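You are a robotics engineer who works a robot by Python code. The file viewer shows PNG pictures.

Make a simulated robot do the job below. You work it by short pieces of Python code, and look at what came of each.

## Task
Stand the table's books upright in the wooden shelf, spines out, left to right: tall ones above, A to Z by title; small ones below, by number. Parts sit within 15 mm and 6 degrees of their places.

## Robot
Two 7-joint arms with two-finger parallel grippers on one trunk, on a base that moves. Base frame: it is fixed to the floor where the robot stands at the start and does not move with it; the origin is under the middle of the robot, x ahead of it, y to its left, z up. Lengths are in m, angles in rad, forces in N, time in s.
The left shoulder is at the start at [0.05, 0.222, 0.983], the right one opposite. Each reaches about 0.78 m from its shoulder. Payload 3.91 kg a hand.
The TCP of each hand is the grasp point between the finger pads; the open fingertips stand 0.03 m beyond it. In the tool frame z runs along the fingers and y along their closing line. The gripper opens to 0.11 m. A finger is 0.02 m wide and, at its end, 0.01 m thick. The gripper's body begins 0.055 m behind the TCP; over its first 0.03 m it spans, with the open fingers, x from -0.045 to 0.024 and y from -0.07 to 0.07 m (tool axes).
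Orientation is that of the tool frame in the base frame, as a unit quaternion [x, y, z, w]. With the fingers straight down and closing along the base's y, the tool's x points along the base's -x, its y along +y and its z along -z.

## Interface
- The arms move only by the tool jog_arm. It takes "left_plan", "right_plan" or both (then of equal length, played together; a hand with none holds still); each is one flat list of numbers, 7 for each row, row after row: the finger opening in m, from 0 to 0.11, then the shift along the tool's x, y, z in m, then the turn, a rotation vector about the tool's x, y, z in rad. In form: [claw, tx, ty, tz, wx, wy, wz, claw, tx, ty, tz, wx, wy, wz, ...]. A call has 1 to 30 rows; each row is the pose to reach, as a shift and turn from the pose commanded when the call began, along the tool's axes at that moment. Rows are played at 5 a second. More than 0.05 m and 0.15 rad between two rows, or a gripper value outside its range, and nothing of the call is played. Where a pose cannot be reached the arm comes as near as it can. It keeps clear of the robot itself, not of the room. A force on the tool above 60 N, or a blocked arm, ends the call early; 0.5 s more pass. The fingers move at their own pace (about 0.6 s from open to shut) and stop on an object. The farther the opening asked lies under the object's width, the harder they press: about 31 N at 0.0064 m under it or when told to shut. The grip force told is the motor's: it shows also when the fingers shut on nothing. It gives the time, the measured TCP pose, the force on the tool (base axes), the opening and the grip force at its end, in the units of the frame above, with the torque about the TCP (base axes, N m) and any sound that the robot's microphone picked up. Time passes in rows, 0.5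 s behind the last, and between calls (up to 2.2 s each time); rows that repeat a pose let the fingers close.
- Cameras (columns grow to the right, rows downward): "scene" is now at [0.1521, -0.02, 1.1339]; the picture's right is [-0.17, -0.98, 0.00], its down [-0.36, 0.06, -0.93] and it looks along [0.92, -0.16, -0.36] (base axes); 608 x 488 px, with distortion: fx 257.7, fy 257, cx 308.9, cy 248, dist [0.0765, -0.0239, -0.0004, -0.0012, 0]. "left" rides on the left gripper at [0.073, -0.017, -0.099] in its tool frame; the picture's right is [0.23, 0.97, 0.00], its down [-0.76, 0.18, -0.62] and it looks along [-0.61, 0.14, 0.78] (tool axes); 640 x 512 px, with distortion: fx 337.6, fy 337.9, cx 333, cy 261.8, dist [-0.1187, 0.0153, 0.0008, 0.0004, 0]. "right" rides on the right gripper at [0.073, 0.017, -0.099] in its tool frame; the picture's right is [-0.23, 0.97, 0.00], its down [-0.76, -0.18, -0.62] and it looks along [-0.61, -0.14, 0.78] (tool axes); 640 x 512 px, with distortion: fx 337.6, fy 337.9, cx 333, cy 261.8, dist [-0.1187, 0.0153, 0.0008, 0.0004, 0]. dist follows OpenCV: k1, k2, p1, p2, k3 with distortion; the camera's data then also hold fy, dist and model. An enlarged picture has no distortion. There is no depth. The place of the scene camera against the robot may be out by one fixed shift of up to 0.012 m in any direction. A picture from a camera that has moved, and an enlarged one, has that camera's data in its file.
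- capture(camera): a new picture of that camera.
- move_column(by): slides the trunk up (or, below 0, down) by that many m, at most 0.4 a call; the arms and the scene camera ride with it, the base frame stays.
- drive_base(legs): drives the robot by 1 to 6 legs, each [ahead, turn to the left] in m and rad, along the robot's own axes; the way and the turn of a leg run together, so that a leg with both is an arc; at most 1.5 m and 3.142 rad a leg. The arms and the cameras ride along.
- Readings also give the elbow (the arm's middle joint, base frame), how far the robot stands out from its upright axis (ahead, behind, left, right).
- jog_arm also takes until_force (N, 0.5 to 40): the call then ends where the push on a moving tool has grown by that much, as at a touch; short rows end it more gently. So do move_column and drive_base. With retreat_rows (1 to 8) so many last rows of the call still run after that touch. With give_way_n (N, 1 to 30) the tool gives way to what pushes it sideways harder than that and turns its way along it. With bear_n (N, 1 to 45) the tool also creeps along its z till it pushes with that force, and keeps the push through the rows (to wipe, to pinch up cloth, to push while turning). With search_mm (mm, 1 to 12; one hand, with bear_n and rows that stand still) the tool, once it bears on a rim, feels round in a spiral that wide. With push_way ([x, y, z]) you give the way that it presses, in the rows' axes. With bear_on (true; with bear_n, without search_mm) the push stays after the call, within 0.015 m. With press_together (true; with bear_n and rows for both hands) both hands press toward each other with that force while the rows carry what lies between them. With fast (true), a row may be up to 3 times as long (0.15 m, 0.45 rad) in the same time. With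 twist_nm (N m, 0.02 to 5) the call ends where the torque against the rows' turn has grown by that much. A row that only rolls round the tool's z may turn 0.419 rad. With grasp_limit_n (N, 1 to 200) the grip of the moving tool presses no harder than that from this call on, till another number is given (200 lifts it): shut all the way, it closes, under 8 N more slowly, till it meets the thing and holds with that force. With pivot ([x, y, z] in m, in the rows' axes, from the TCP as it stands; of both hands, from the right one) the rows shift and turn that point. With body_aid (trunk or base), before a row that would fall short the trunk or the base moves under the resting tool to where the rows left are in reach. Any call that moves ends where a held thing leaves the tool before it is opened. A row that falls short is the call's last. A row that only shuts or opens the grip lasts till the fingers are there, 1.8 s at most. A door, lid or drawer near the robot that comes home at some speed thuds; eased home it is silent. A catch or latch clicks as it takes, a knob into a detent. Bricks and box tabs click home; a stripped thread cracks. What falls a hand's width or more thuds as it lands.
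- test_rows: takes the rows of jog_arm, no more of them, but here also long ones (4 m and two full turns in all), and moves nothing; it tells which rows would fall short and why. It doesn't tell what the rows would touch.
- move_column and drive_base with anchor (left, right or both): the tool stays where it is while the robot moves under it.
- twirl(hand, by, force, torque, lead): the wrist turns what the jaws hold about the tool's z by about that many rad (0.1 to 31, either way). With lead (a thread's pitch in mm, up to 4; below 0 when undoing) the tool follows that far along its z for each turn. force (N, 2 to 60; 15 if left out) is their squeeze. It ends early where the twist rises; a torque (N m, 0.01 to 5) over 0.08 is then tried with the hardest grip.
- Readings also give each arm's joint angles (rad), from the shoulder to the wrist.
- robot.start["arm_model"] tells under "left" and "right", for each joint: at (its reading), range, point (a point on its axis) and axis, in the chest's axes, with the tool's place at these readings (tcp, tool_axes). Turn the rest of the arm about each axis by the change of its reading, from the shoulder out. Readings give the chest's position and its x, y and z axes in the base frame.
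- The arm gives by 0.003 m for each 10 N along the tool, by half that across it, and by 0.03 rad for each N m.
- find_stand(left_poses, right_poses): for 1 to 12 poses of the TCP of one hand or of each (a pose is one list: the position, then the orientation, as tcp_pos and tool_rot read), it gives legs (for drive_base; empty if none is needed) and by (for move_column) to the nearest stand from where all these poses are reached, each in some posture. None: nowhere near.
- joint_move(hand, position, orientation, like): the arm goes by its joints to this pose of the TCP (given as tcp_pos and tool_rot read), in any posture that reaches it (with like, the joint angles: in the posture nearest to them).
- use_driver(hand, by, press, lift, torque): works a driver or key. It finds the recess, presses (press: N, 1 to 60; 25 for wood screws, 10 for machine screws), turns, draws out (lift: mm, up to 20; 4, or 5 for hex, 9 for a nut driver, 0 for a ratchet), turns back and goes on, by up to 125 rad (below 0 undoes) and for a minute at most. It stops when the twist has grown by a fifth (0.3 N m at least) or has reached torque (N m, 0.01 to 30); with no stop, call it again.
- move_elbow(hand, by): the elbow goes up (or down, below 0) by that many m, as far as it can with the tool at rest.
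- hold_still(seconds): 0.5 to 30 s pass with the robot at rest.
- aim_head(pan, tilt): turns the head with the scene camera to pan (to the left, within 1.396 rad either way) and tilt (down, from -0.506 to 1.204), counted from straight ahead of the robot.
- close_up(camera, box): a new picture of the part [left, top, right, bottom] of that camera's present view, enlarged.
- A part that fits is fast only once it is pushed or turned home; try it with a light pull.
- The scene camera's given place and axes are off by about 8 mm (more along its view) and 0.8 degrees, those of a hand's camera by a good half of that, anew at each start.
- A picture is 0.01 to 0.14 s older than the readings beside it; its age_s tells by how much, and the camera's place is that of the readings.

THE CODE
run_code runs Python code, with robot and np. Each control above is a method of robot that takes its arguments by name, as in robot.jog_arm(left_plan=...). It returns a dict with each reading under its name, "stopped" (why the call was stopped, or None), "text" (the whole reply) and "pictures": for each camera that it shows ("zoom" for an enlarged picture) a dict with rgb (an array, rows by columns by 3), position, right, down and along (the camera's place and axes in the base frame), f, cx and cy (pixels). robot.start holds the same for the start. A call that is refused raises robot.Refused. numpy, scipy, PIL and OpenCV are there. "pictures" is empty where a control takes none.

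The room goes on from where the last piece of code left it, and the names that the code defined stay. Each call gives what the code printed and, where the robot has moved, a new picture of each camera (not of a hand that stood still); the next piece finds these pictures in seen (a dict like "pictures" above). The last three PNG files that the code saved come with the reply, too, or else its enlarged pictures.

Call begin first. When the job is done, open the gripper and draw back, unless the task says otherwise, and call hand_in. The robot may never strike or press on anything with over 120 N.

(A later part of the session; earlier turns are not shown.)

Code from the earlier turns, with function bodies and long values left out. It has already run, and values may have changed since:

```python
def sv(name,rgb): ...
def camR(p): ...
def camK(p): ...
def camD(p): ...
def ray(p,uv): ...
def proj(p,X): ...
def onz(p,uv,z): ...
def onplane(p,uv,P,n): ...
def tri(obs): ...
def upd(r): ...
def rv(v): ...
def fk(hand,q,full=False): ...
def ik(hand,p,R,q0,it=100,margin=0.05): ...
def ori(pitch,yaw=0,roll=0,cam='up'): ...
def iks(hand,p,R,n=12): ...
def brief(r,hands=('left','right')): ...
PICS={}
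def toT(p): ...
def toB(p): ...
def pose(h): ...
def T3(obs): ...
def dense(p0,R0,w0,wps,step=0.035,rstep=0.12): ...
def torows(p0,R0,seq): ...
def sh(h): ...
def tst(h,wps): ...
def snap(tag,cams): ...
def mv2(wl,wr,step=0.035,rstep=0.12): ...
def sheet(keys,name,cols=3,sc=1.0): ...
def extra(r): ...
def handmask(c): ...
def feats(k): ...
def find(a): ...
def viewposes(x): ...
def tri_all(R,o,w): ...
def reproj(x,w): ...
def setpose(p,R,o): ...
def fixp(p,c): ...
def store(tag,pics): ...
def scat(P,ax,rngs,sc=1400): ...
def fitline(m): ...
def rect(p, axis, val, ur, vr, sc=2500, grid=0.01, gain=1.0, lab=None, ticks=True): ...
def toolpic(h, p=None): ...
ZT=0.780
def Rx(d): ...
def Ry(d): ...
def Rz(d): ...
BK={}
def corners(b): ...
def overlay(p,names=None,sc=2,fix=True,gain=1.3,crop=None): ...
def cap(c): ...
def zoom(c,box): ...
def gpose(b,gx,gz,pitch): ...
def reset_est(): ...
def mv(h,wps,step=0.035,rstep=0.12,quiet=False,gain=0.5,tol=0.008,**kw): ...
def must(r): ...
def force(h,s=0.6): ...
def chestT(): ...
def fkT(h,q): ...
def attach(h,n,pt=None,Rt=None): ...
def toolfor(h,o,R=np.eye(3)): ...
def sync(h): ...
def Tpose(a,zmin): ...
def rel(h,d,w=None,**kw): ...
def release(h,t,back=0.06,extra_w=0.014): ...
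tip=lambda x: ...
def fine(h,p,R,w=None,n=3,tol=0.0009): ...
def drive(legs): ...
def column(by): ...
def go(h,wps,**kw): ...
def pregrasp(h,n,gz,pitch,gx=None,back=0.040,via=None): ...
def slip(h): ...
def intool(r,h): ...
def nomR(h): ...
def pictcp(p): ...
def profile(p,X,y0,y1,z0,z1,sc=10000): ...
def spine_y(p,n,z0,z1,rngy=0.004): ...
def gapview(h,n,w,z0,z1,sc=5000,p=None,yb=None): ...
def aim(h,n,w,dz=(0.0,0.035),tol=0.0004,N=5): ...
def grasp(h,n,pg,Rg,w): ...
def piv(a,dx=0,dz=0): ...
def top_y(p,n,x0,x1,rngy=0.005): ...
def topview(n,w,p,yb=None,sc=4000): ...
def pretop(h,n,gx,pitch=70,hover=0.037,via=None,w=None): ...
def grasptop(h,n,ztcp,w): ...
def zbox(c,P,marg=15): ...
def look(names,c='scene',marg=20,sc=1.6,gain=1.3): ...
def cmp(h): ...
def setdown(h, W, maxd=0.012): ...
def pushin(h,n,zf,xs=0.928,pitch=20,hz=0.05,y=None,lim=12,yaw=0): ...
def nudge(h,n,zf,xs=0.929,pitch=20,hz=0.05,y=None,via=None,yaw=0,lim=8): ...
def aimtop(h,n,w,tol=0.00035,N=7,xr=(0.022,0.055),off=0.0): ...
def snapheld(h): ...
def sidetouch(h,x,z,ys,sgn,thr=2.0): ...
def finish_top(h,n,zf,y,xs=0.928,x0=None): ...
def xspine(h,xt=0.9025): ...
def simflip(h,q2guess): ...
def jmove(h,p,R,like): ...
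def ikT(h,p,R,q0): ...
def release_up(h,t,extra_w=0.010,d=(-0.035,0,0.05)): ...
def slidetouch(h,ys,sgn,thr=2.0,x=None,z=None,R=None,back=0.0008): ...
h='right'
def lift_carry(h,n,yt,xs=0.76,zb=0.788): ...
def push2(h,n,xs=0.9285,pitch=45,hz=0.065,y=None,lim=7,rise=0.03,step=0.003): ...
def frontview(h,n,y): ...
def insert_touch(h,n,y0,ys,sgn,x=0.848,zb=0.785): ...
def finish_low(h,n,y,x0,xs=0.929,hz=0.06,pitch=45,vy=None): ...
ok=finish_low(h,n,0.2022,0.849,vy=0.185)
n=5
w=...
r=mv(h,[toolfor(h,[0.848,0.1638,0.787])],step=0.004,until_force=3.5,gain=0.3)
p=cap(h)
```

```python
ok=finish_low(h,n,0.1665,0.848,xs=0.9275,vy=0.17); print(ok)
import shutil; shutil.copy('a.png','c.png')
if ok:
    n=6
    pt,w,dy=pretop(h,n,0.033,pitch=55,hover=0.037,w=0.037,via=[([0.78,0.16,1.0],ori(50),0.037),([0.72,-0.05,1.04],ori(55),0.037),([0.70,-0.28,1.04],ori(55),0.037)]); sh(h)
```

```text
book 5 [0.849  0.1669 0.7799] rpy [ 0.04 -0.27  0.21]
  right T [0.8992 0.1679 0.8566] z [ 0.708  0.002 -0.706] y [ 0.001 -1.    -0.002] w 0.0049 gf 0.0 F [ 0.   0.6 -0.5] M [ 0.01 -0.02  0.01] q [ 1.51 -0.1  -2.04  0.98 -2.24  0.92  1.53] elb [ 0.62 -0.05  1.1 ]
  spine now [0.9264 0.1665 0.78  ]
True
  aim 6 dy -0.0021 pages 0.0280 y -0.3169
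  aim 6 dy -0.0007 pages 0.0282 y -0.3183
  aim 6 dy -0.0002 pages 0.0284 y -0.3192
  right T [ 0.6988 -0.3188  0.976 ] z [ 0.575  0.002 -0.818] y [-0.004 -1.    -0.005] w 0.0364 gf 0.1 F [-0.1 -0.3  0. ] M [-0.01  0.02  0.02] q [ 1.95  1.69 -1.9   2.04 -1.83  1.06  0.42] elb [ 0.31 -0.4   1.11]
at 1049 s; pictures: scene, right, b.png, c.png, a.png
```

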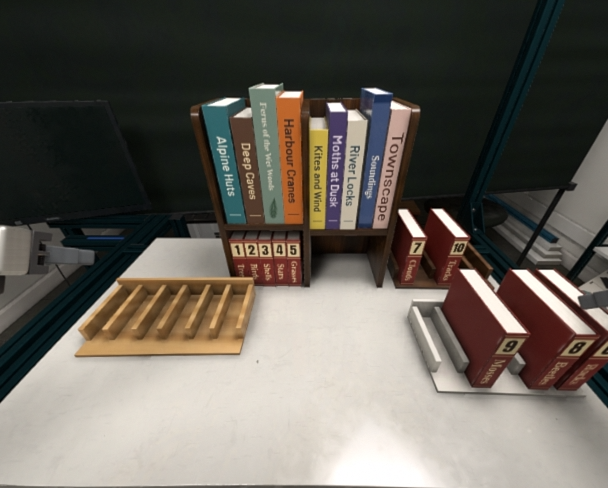

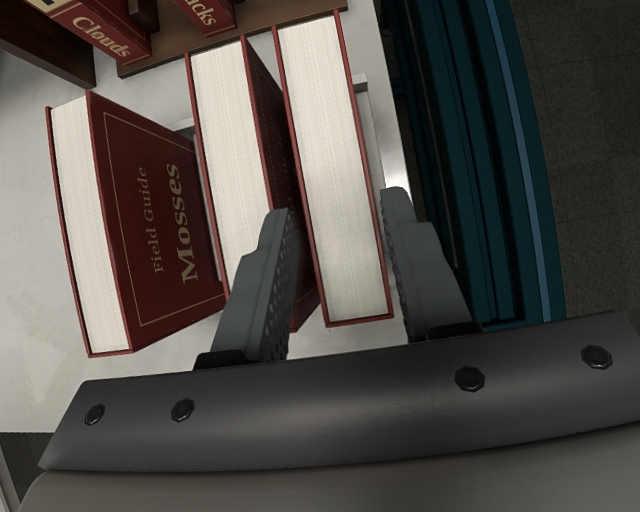

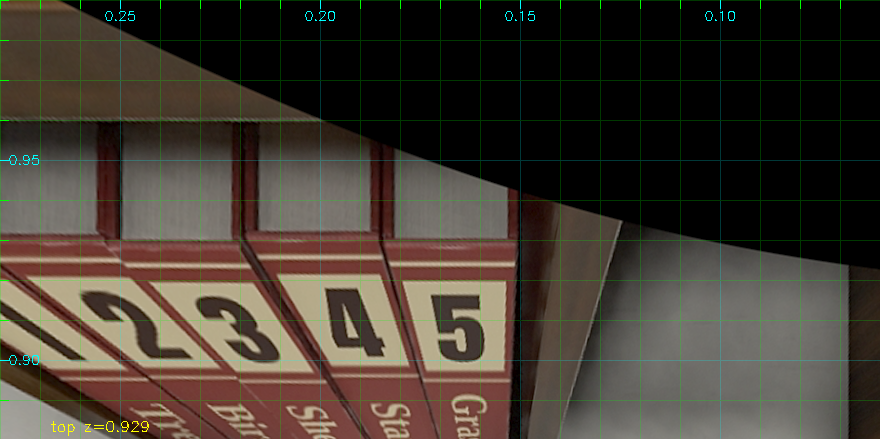

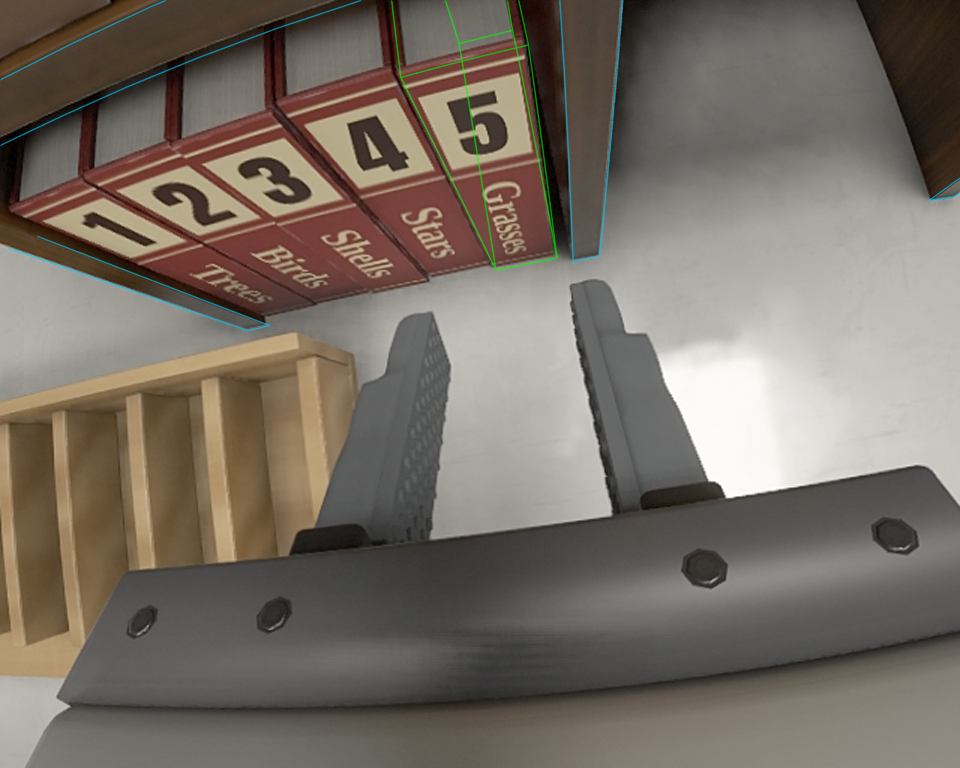

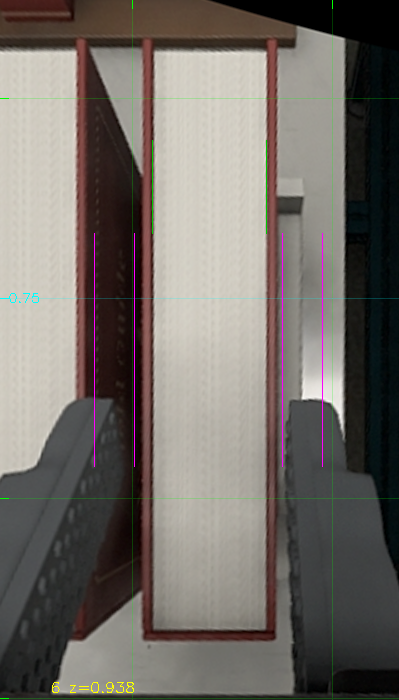

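```python
grasptop(h,n,0.947,w); snapheld(h)
lift_carry(h,n,0.104,xs=0.765,zb=0.7865)
p=cap(h); sv('a.png',overlay(p,[n,5],sc=1.5,gain=1.4)); sv('b.png',look([n,5],marg=30))
```

```text
right T [ 0.6981 -0.3189  0.9461] z [ 0.574  0.007 -0.819] y [ 0.007 -1.    -0.004] w 0.0334 gf 31.3 F [0.1 1.1 0.4] M [-0.03  0.01 -0.02] q [ 1.89  1.69 -1.95  2.03 -1.87  0.96  0.43] elb [ 0.31 -0.4   1.11]
  mean F [-0.67 -0.21 -5.2 ] M [0.    0.199 0.01 ] w 0.0334
  right T [0.7976 0.1036 0.945 ] z [ 0.571  0.    -0.821] y [-0.002 -1.    -0.002] w 0.0334 gf 30.9 F [-0.1 -0.4 -4.3] M [ 0.    0.19 -0.01] q [ 1.75  0.28 -1.88  1.68 -2.06  1.23  1.56] elb [ 0.61 -0.17  1.17]
  book 6 [0.7637 0.1039 0.7875] rpy [ 0.09  0.17 -0.13]
at 1063 s; pictures: scene, right, a.png, b.png
```

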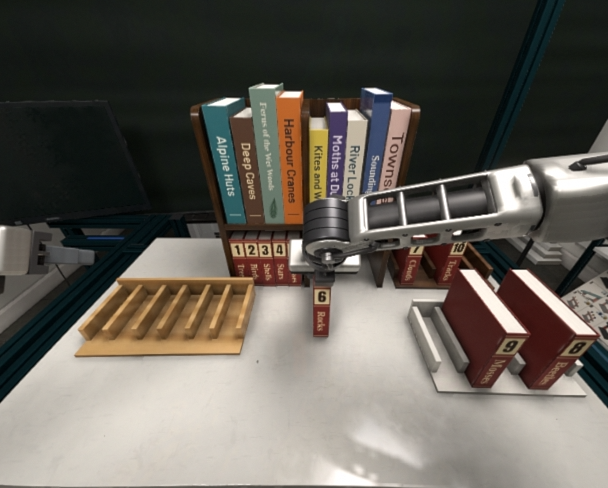

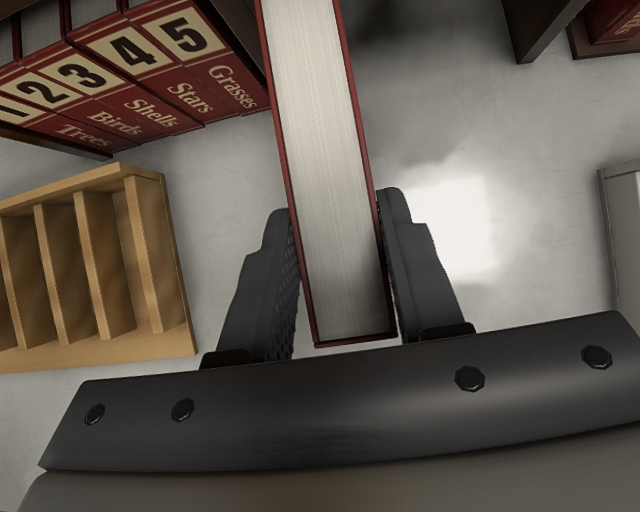

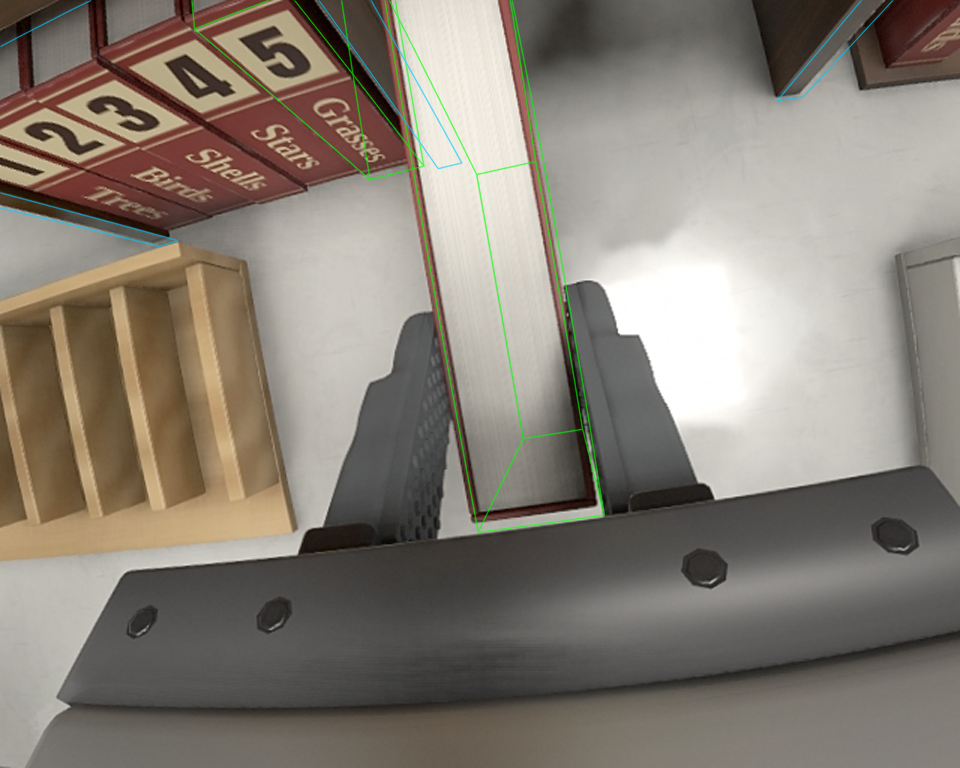

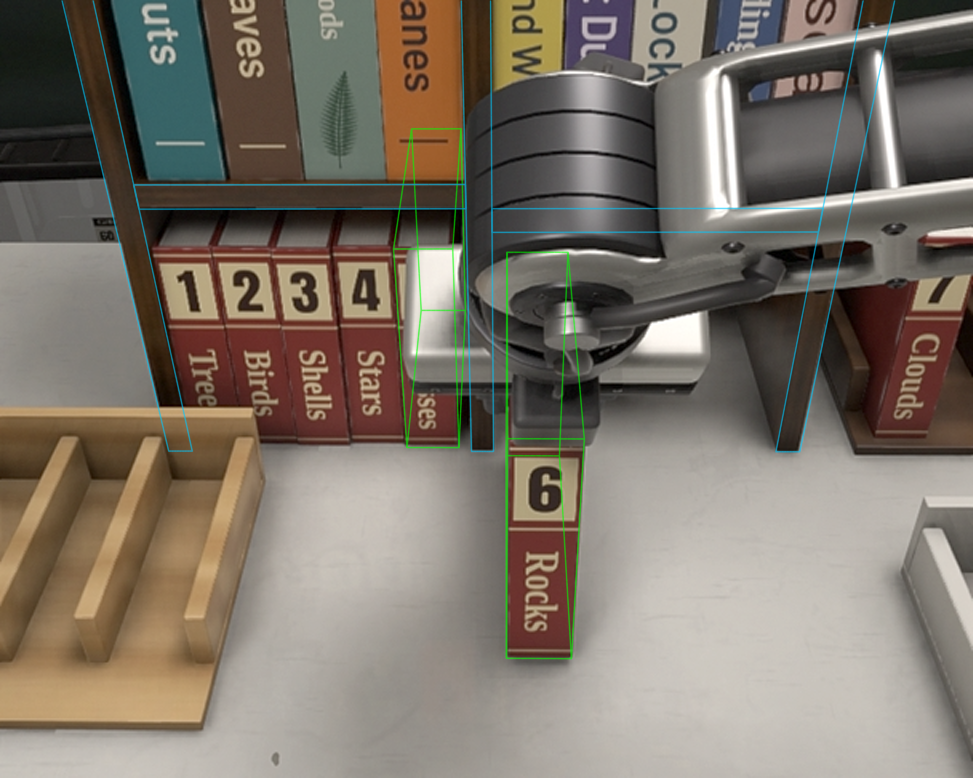

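```python
def insert_touch(h,n,y0,ys,sgn,x=0.848,zb=0.7855):
    x0=BK[n]['o'][0]
    fine(h,*toolfor(h,[x0,y0,zb]),n=3); sync(h)
    if abs(BK[n]['o'][2]-zb)>0.0025: raise RuntimeError('height off')
    r=mv(h,[toolfor(h,[x,y0,zb])],step=0.004,until_force=3.5,gain=0.3); must(r)
    fine(h,*toolfor(h,[x,y0,zb-0.001]),n=2); zb-=0.001
    y=y0
    if ys:
        Fs=[force(h,1.0) for _ in range(2)]; F0=np.mean([f[0] for f in Fs],0); M0=np.mean([f[1] for f in Fs],0)
    for y in ys:
        must(mv(h,[toolfor(h,[x,y,zb])],quiet=True,gain=0.1)); F,M=force(h,1.0); print('   y cmd %.4f'%y,'dFy %.2f'%(F[1]-F0[1]),'dM',(M-M0).round(2))
        if -sgn*(M[2]-M0[2])>0.085 or -sgn*(F[1]-F0[1])>2 or abs(M[0]-M0[0])>0.12:
            must(rel(h,[0,-sgn*0.0008,0],gain=0,quiet=True)); y-=sgn*0.0008; break
    setdown(h,4.5)
    p=cap(h); sv('a.png',rect(p,'z',0.929,(y+0.1,y-0.1),(0.98,0.82),sc=4000,gain=1.5,lab='top'))
    return y
y=insert_touch(h,n,0.104,[0.108,0.1095,0.1107,0.1119,0.1131],+1); print(y)
```

```text
book 6 [0.7634 0.1036 0.7868] rpy [ 0.09  0.17 -0.13]
  right T [0.8811 0.1045 0.9434] z [ 0.571  0.    -0.821] y [-0.002 -1.    -0.002] w 0.0334 gf 31.1 F [ 0.5  0.6 -5.1] M [-0.04  0.19 -0.02] q [ 1.68  0.17 -1.84  1.27 -1.98  1.12  1.27] elb [ 0.62 -0.13  1.15]
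  mean F [ 1.1  -0.49 -4.9 ] M [0.006 0.18  0.02 ] w 0.0334
  mean F [-0.13  0.07 -5.4 ] M [-0.057  0.181  0.01 ] w 0.0334
  mean F [-0.33 -0.63 -4.3 ] M [-0.016  0.184 -0.01 ] w 0.0334
   y cmd 0.1080 dFy -0.41 dM [ 0.01  0.   -0.02]
  mean F [ 0.17  0.47 -4.3 ] M [0.    0.199 0.02 ] w 0.0334
   y cmd 0.1095 dFy 0.69 dM [0.03 0.02 0.01]
  mean F [ 0.19  0.06 -4.1 ] M [ 0.038  0.18  -0.04 ] w 0.0334
   y cmd 0.1107 dFy 0.27 dM [ 0.06 -0.   -0.06]
  mean F [-0.67 -1.89 -4.  ] M [ 0.006  0.18  -0.04 ] w 0.0334
   y cmd 0.1119 dFy -1.67 dM [ 0.03 -0.   -0.06]
  mean F [-1.18 -4.25 -3.4 ] M [-0.032  0.168 -0.15 ] w 0.0334
   y cmd 0.1131 dFy -4.04 dM [-0.01 -0.01 -0.16]
  mean F [-0.75 -3.28 -5.4 ] M [-0.021  0.234 -0.09 ] w 0.0334
  note: stopped in row 4 (right hand): the force on the tool changed by as much as was asked; the commanded pose now lies on the row's line, as far along as the tool got
  !! stopped stopped in row 4 (right hand): the force on the tool changed by as much as was asked; the commanded pose now lies on the row's line, as far along as the tool got err 0.0112 0.003
  mean F [-0.34 -1.26 -4.4 ] M [-0.012  0.237 -0.08 ] w 0.0334
  mean F [ 0.6  -1.91 -4.3 ] M [ 0.025  0.186 -0.11 ] w 0.0334
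  mean F [-0.64 -0.62 -4.1 ] M [ 0.015  0.152 -0.05 ] w 0.0334
  mean F [ 0.5  -0.58  0.2 ] M [ 0.023  0.227 -0.05 ] w 0.0334
  book 6 [0.8501 0.1108 0.7808] rpy [-0.14 -0.45  0.14]
0.11230000000000001
at 1084 s; pictures: scene, right, a.png
```

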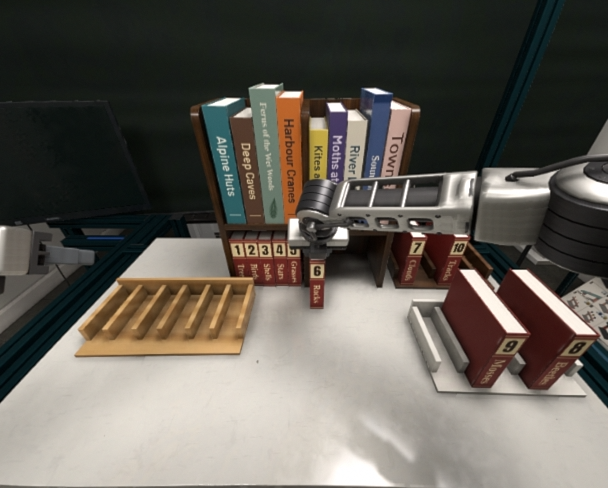

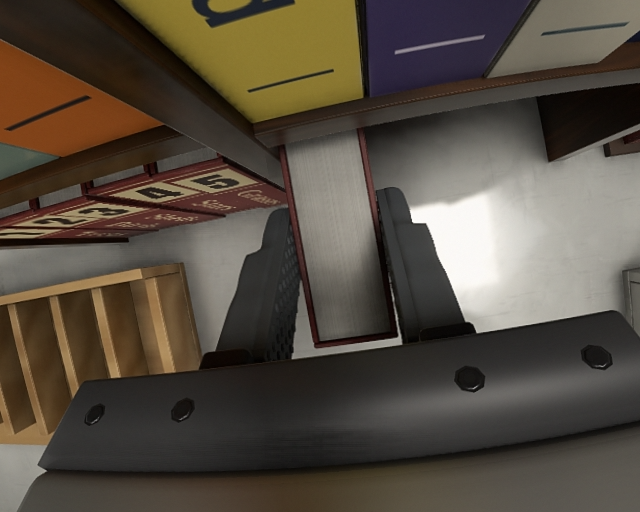

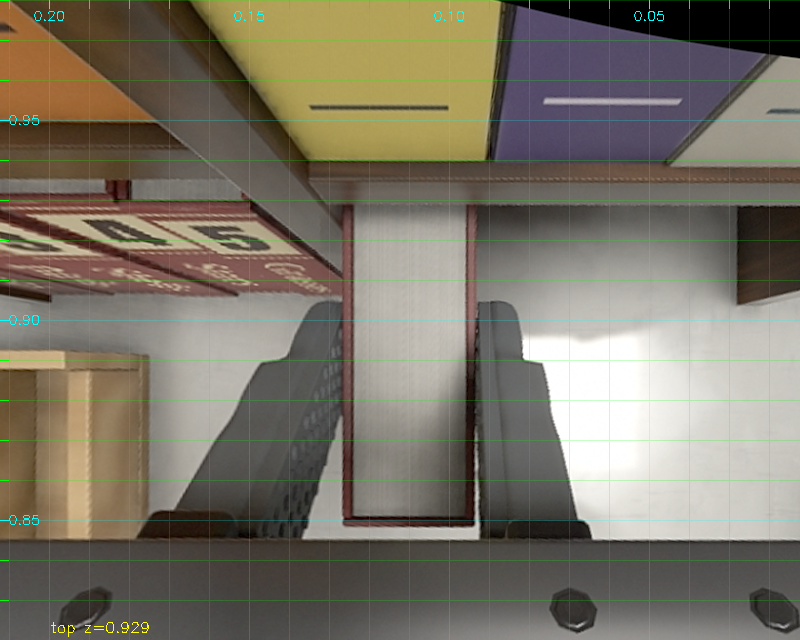

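```python
ok=finish_low(h,n,0.1102,0.849,xs=0.9275,vy=0.09); print(ok)
shutil.copy('a.png','c.png')
if ok:
    n=7; BK[7]['o'][1]=-0.1285
    pt,w,dy=pretop(h,n,0.013,pitch=40,hover=0.037,w=0.05,via=[([0.80,0.08,1.0],ori(45),0.05),([0.82,-0.135,1.03],ori(42),0.05)]); sh(h)
    sv('b.png',look([7],marg=70))
```

```text
book 6 [0.8501 0.1108 0.7808] rpy [-0.14 -0.45  0.14]
  note: stopped in row 29 (right hand): the force on the tool changed by as much as was asked; the commanded pose now lies on the row's line, as far along as the tool got
  !! stopped stopped in row 29 (right hand): the force on the tool changed by as much as was asked; the commanded pose now lies on the row's line, as far along as the tool got err 0.0057 0.003
  right T [0.8947 0.1112 0.8568] z [ 0.708  0.001 -0.706] y [ 0.002 -1.     0.001] w 0.0046 gf 0.1 F [ 0.2 -0.8  0.6] M [-0.02 -0.01 -0.04] q [ 1.52  0.11 -1.99  1.21 -2.35  0.95  1.55] elb [ 0.62 -0.12  1.1 ]
  spine now [0.922  0.1102 0.78  ]
False
at 1099 s; pictures: scene, right, a.png, b.png, c.png
```

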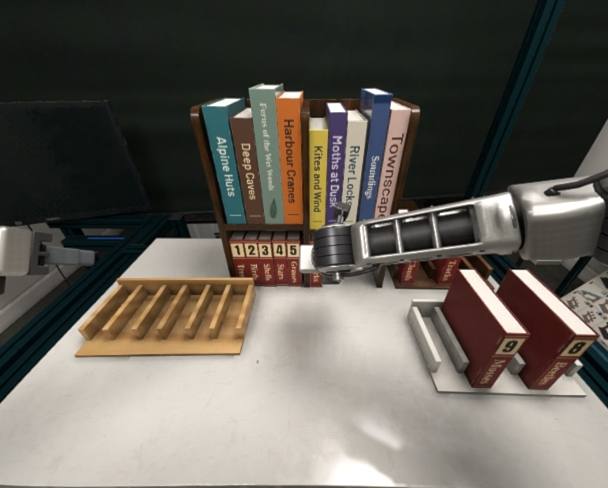

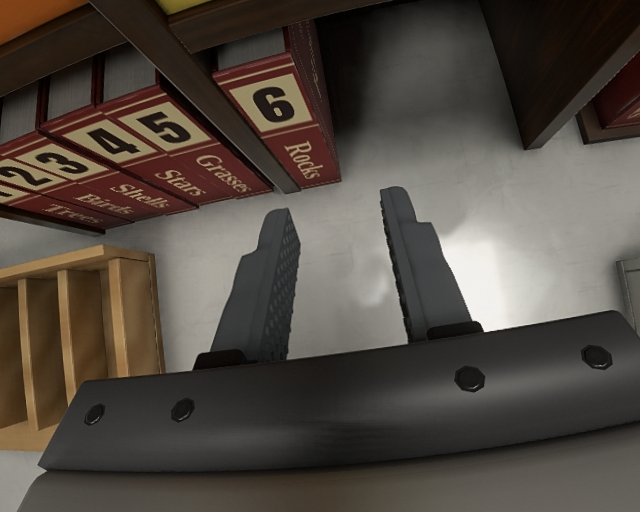

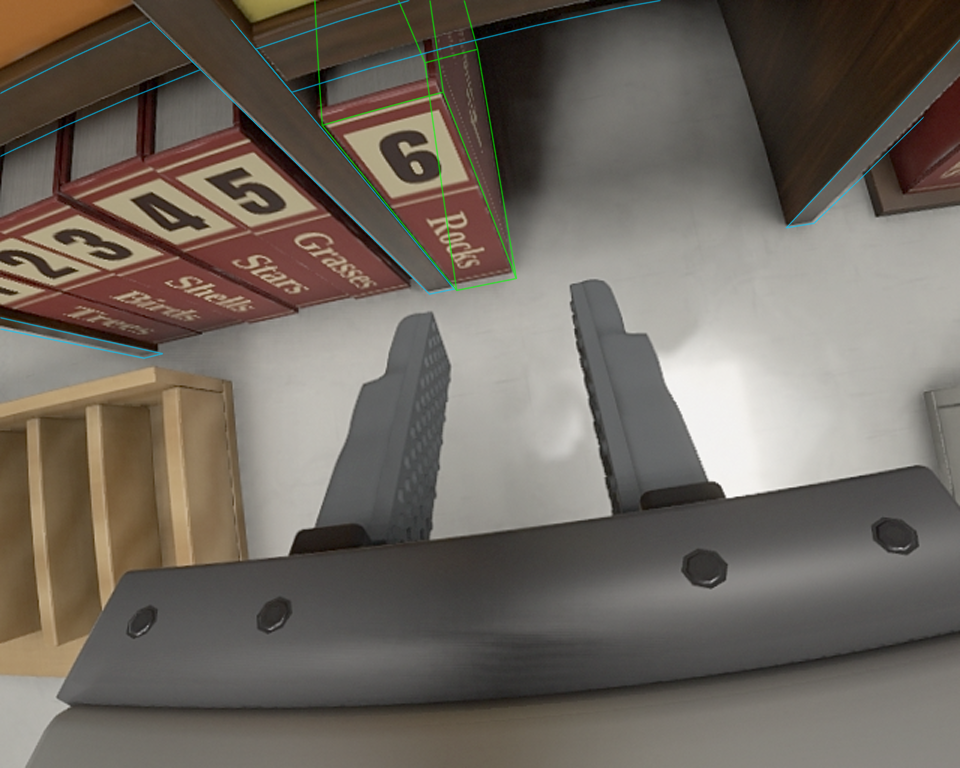

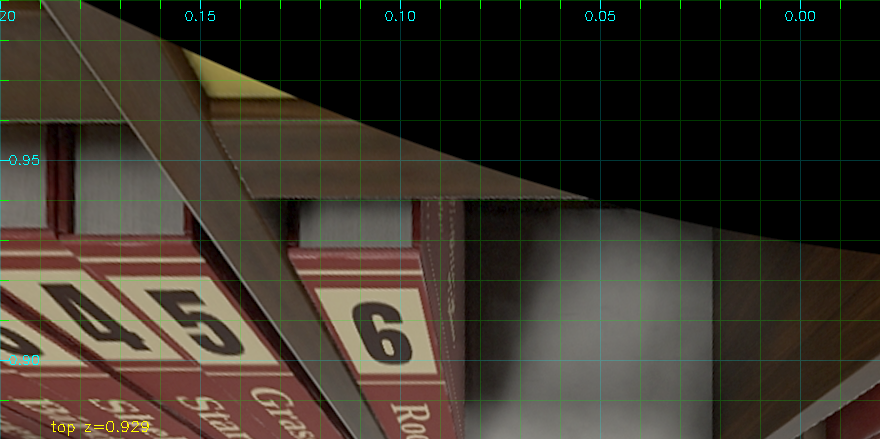

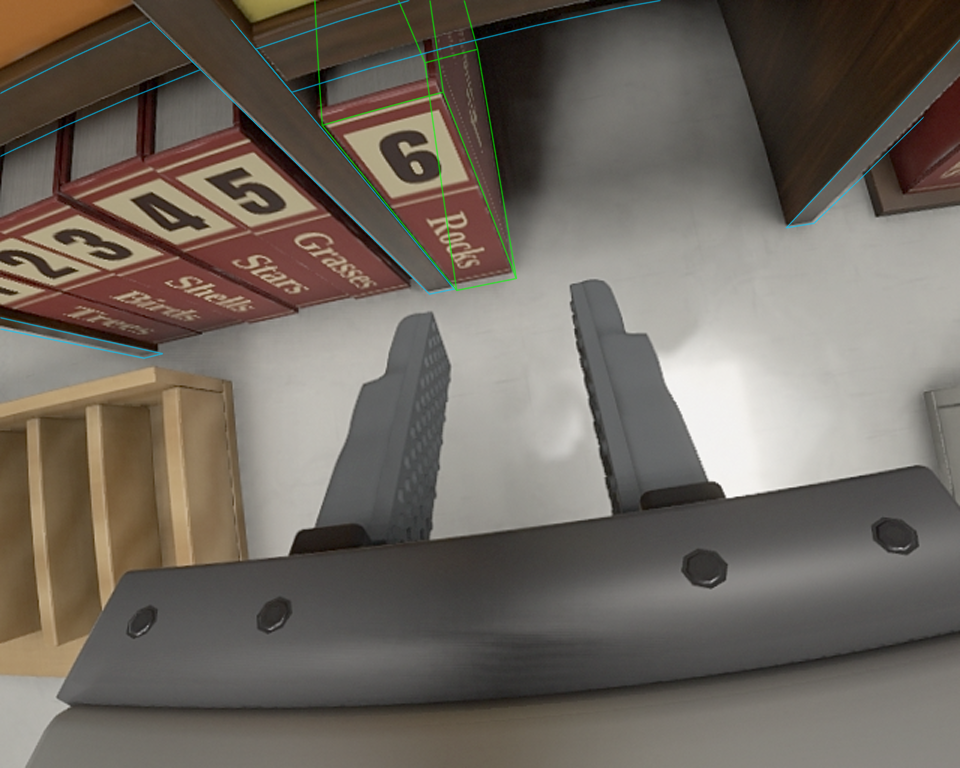

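```python
BK[6]['o'][0]=0.926
n=7; BK[7]['o'][1]=-0.1285
pt,w,dy=pretop(h,n,0.013,pitch=40,hover=0.037,w=0.05,via=[([0.80,0.08,1.0],ori(45),0.05),([0.82,-0.135,1.03],ori(42),0.05)]); sh(h)
sv('b.png',look([7],marg=70))
```

```text
aim 7 dy 0.0011 pages 0.0278 y -0.1270
  aim 7 dy 0.0003 pages 0.0280 y -0.1275
  right T [ 0.9396 -0.1271  0.9759] z [ 0.764 -0.003 -0.645] y [-0.001 -1.     0.004] w 0.0497 gf 0.0 F [-0.9  0.  -0.3] M [0.02 0.02 0.01] q [ 1.76  0.71 -1.96  1.41 -2.16  0.74  1.08] elb [ 0.56 -0.29  1.16]
at 1104 s; pictures: scene, right, a.png, b.png
```

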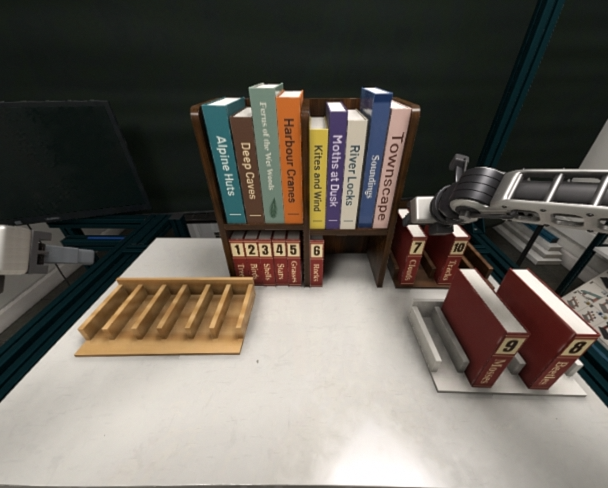

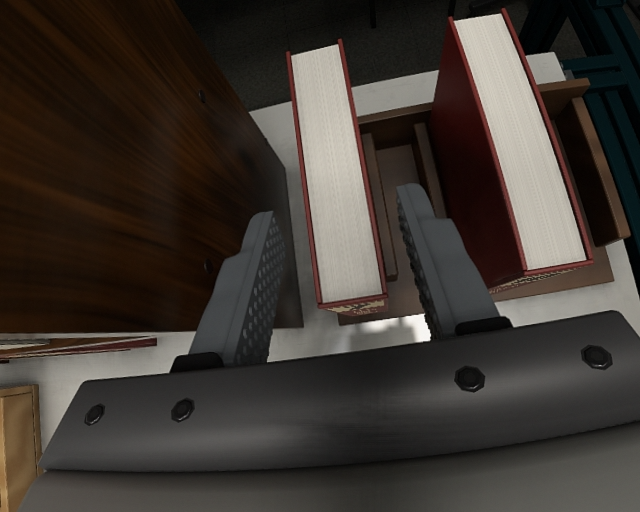

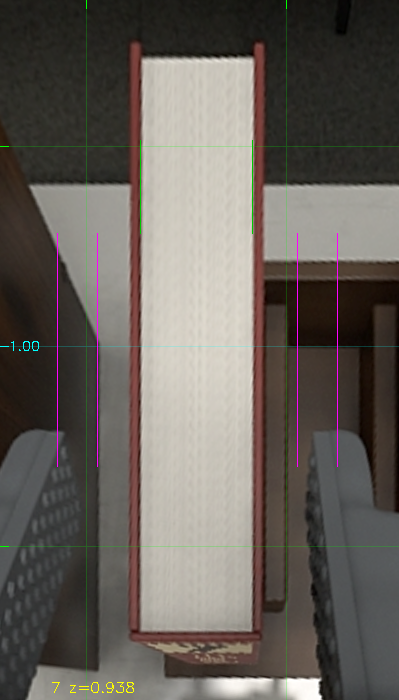

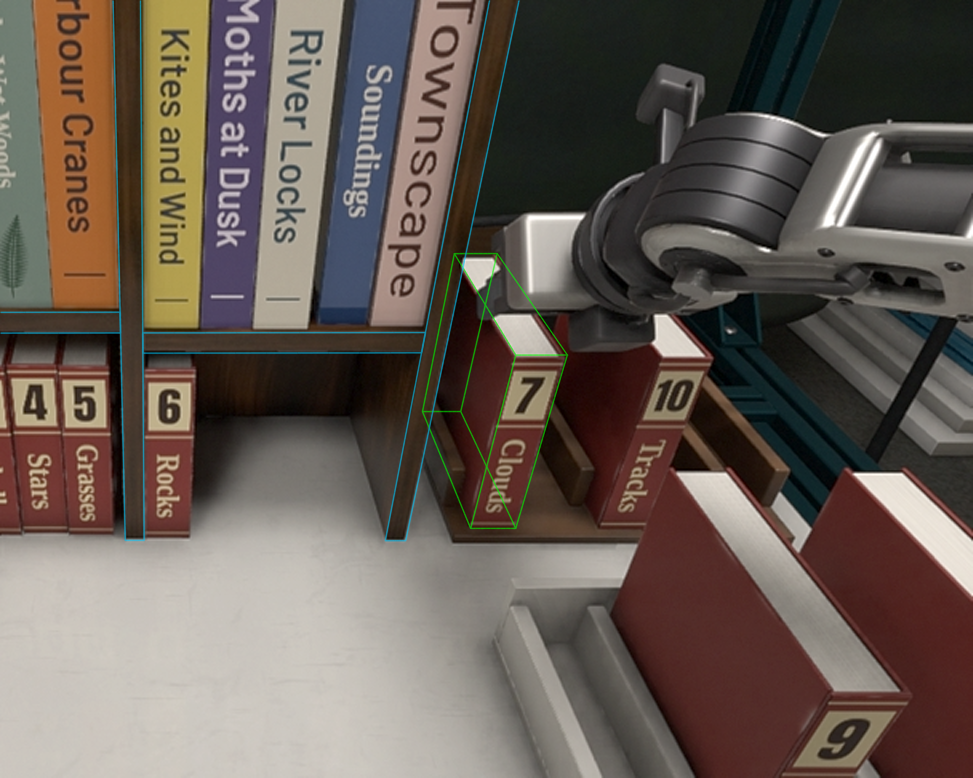

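```python
grasptop(h,n,0.929,w); snapheld(h)
must(rel(h,[0,0,0.012],step=0.004,quiet=True)); force(h,2.0); sync(h)
p=cap(h); sv('a.png',overlay(p,[n],sc=1.5,gain=1.3)); sv('b.png',look([7],marg=40))
a=PICS['g0r']['rgb']; sv('c.png',np.hstack([a[:350,200:450],p['rgb'][:350,200:450]]))
```

```text
right T [ 0.9403 -0.1276  0.9279] z [ 0.766  0.001 -0.643] y [ 0.001 -1.     0.   ] w 0.0332 gf 31.2 F [-1.  -0.2  0.3] M [-0.01  0.01  0.  ] q [ 1.65  0.7  -1.97  1.38 -2.28  0.67  1.18] elb [ 0.57 -0.28  1.14]
  mean F [ 0.05 -0.51 -4.7 ] M [-0.002  0.272  0.   ] w 0.0332
  book 7 [ 0.9272 -0.1283  0.8005] rpy [-0.01 -0.1  -0.21]
at 1111 s; pictures: scene, right, a.png, b.png, c.png
```

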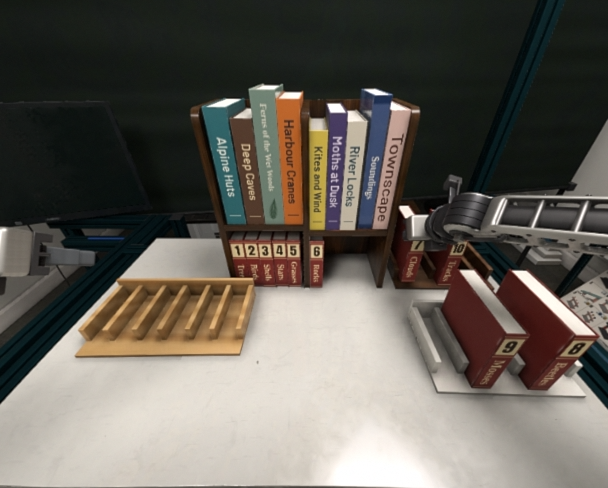

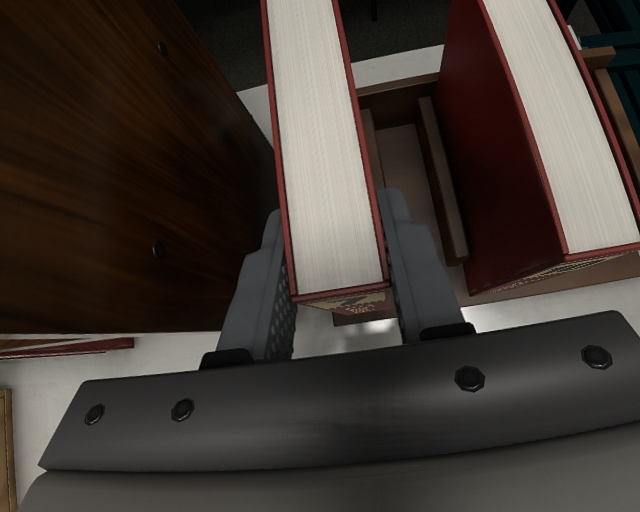

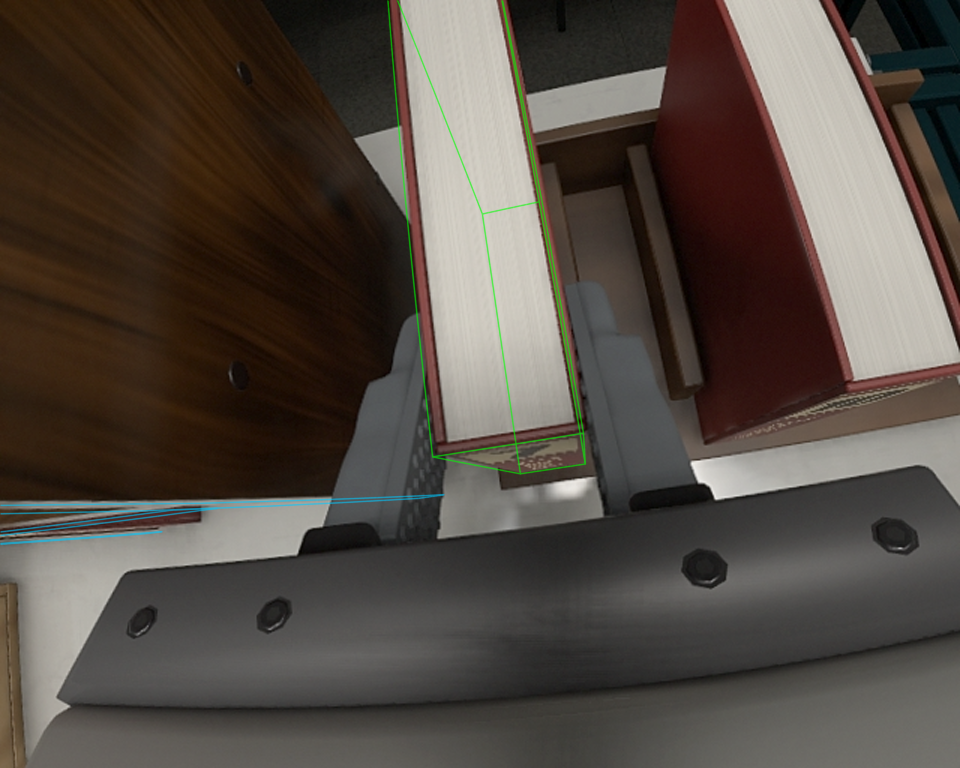

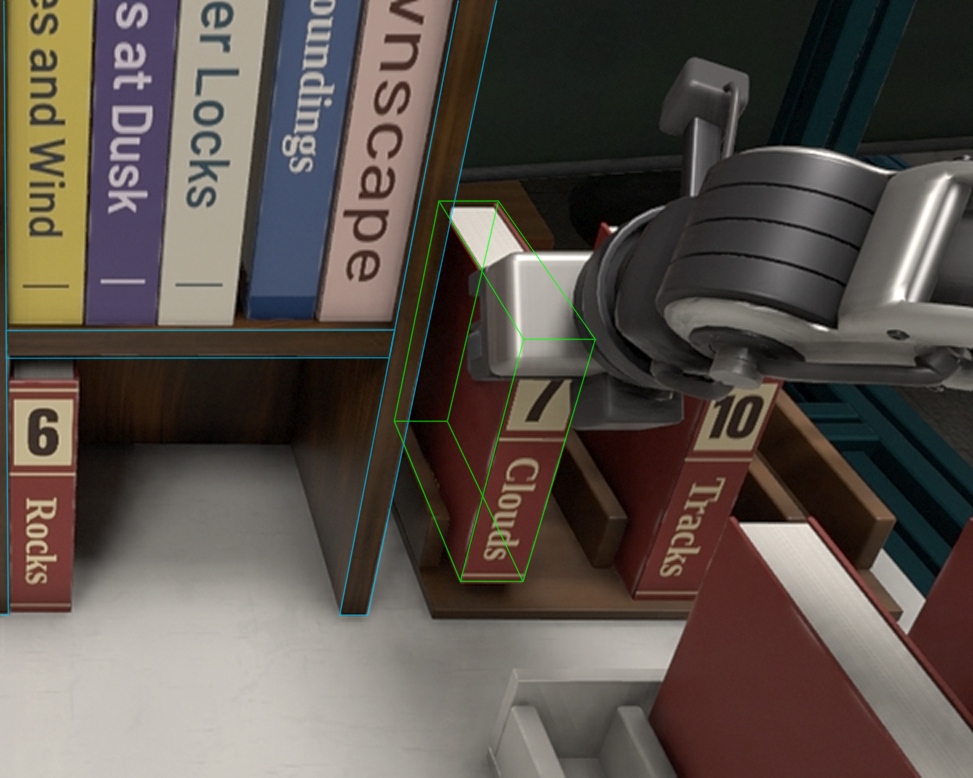

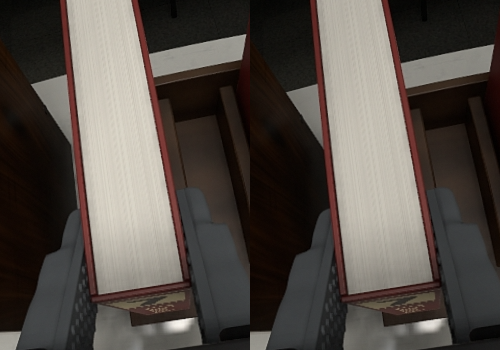

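```python
y0=-0.1283
go(h,[toolfor(h,[0.918,y0,0.812]),toolfor(h,[0.912,y0,0.865])],step=0.01,quiet=True)
go(h,[toolfor(h,[0.85,y0,0.96]),toolfor(h,[0.75,y0,0.96]),toolfor(h,[0.745,-0.03,0.95]),toolfor(h,[0.75,0.07,0.86]),toolfor(h,[0.757,0.07,0.81])],step=0.02,quiet=True)
fine(h,*toolfor(h,[0.765,0.070,0.788])); sh(h); sync(h)
p=cap(h); sv('a.png',overlay(p,[n,6],sc=1.5,gain=1.4)); sv('b.png',look([n,6],marg=30))
sv('c.png',np.hstack([a[:350,200:450],p['rgb'][:350,200:450]]))
```

```text
right T [0.7786 0.0708 0.9286] z [ 0.768  0.003 -0.641] y [ 0.002 -1.    -0.002] w 0.0332 gf 30.9 F [-0.2 -0.6 -4.1] M [ 0.01  0.29 -0.02] q [ 1.75  0.36 -2.02  1.95 -2.48  1.29  1.89] elb [ 0.61 -0.19  1.17]
  book 7 [0.7659 0.0711 0.789 ] rpy [ 0.12 -0.19  0.1 ]
at 1119 s; pictures: scene, right, a.png, b.png, c.png
```

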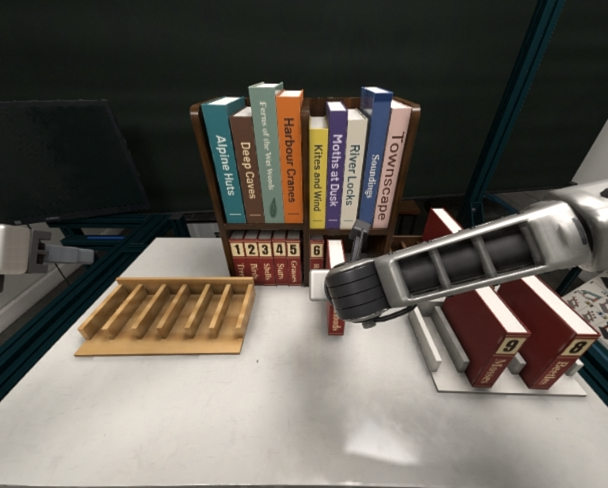

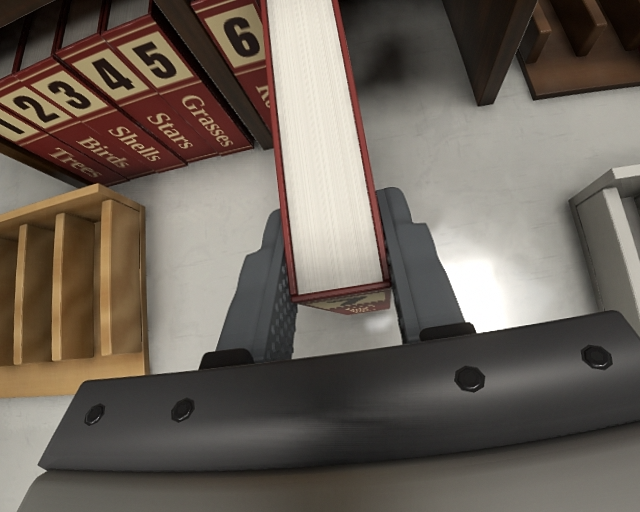

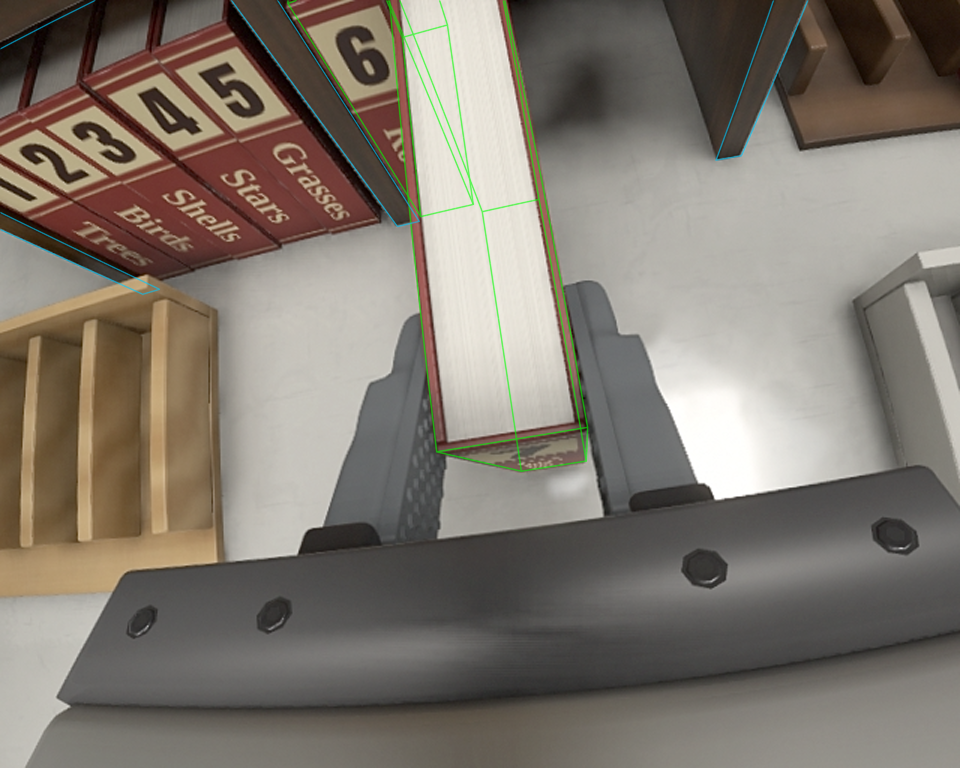

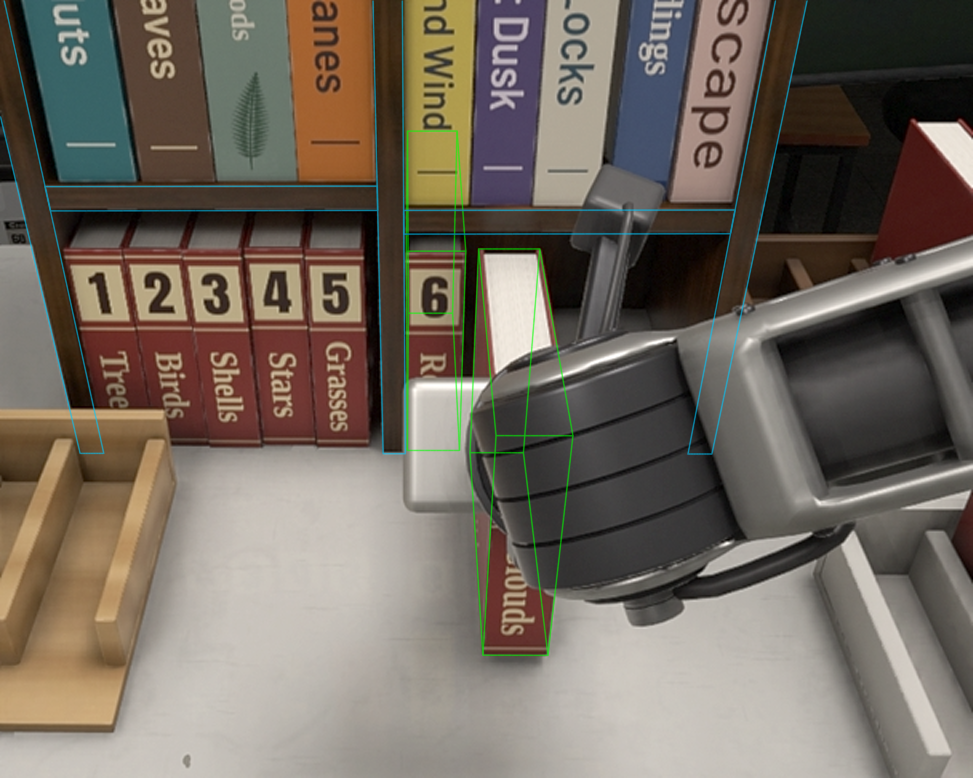

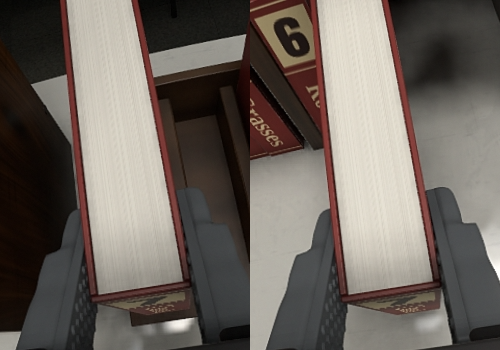

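```python
y=insert_touch(h,n,0.070,[0.074,0.0755,0.0767,0.0779,0.0791],+1,x=0.862); print(y)
```

```text
book 7 [0.7652 0.0692 0.7852] rpy [ 0.02  0.06 -0.05]
  right T [0.8752 0.0702 0.9268] z [ 0.765 -0.    -0.644] y [-0.001 -1.    -0.   ] w 0.0332 gf 31.0 F [ 0.5 -0.3 -5.1] M [-0.02  0.31  0.01] q [ 1.7   0.3  -2.01  1.55 -2.4   1.04  1.66] elb [ 0.62 -0.17  1.16]
  mean F [ 0.21  1.32 -4.1 ] M [-0.039  0.292  0.01 ] w 0.0332
  mean F [-0.57  0.14 -4.1 ] M [-0.014  0.279 -0.01 ] w 0.0332
  mean F [-0.07 -0.44 -4.4 ] M [0.008 0.275 0.03 ] w 0.0332
   y cmd 0.0740 dFy -1.17 dM [ 0.03 -0.01  0.03]
  mean F [ 0.32  0.31 -4.3 ] M [-0.014  0.31   0.01 ] w 0.0332
   y cmd 0.0755 dFy -0.42 dM [0.01 0.03 0.01]
  mean F [ 0.5  -0.26 -4.3 ] M [-0.046  0.279  0.01 ] w 0.0332
   y cmd 0.0767 dFy -0.99 dM [-0.02 -0.01  0.01]
  mean F [-1.43 -0.13 -5.3 ] M [-0.052  0.298  0.02 ] w 0.0332
   y cmd 0.0779 dFy -0.86 dM [-0.03  0.01  0.02]
  mean F [ 1.13 -2.58 -3.9 ] M [-0.033  0.273 -0.18 ] w 0.0332
   y cmd 0.0791 dFy -3.31 dM [-0.01 -0.01 -0.18]
  mean F [ 1.15 -2.99 -4.6 ] M [-0.065  0.241 -0.22 ] w 0.0332
  note: stopped in row 5 (right hand): the force on the tool changed by as much as was asked; the commanded pose now lies on the row's line, as far along as the tool got
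  !! stopped stopped in row 5 (right hand): the force on the tool changed by as much as was asked; the commanded pose now lies on the row's line, as far along as the tool got err 0.0095 0.004
  mean F [-0.22 -1.64 -4.5 ] M [-0.049  0.289 -0.21 ] w 0.0332
  mean F [ 0.47 -2.16 -3.7 ] M [-0.021  0.234 -0.18 ] w 0.0332
  mean F [-0.65 -2.61 -3.7 ] M [ 0.011  0.265 -0.21 ] w 0.0332
  mean F [ 1.02 -2.93  0.2 ] M [-0.042  0.301 -0.21 ] w 0.0332
  book 7 [0.8612 0.0781 0.7816] rpy [-0.01 -0.05  0.06]
0.07830000000000001
at 1142 s; pictures: scene, right, a.png
```

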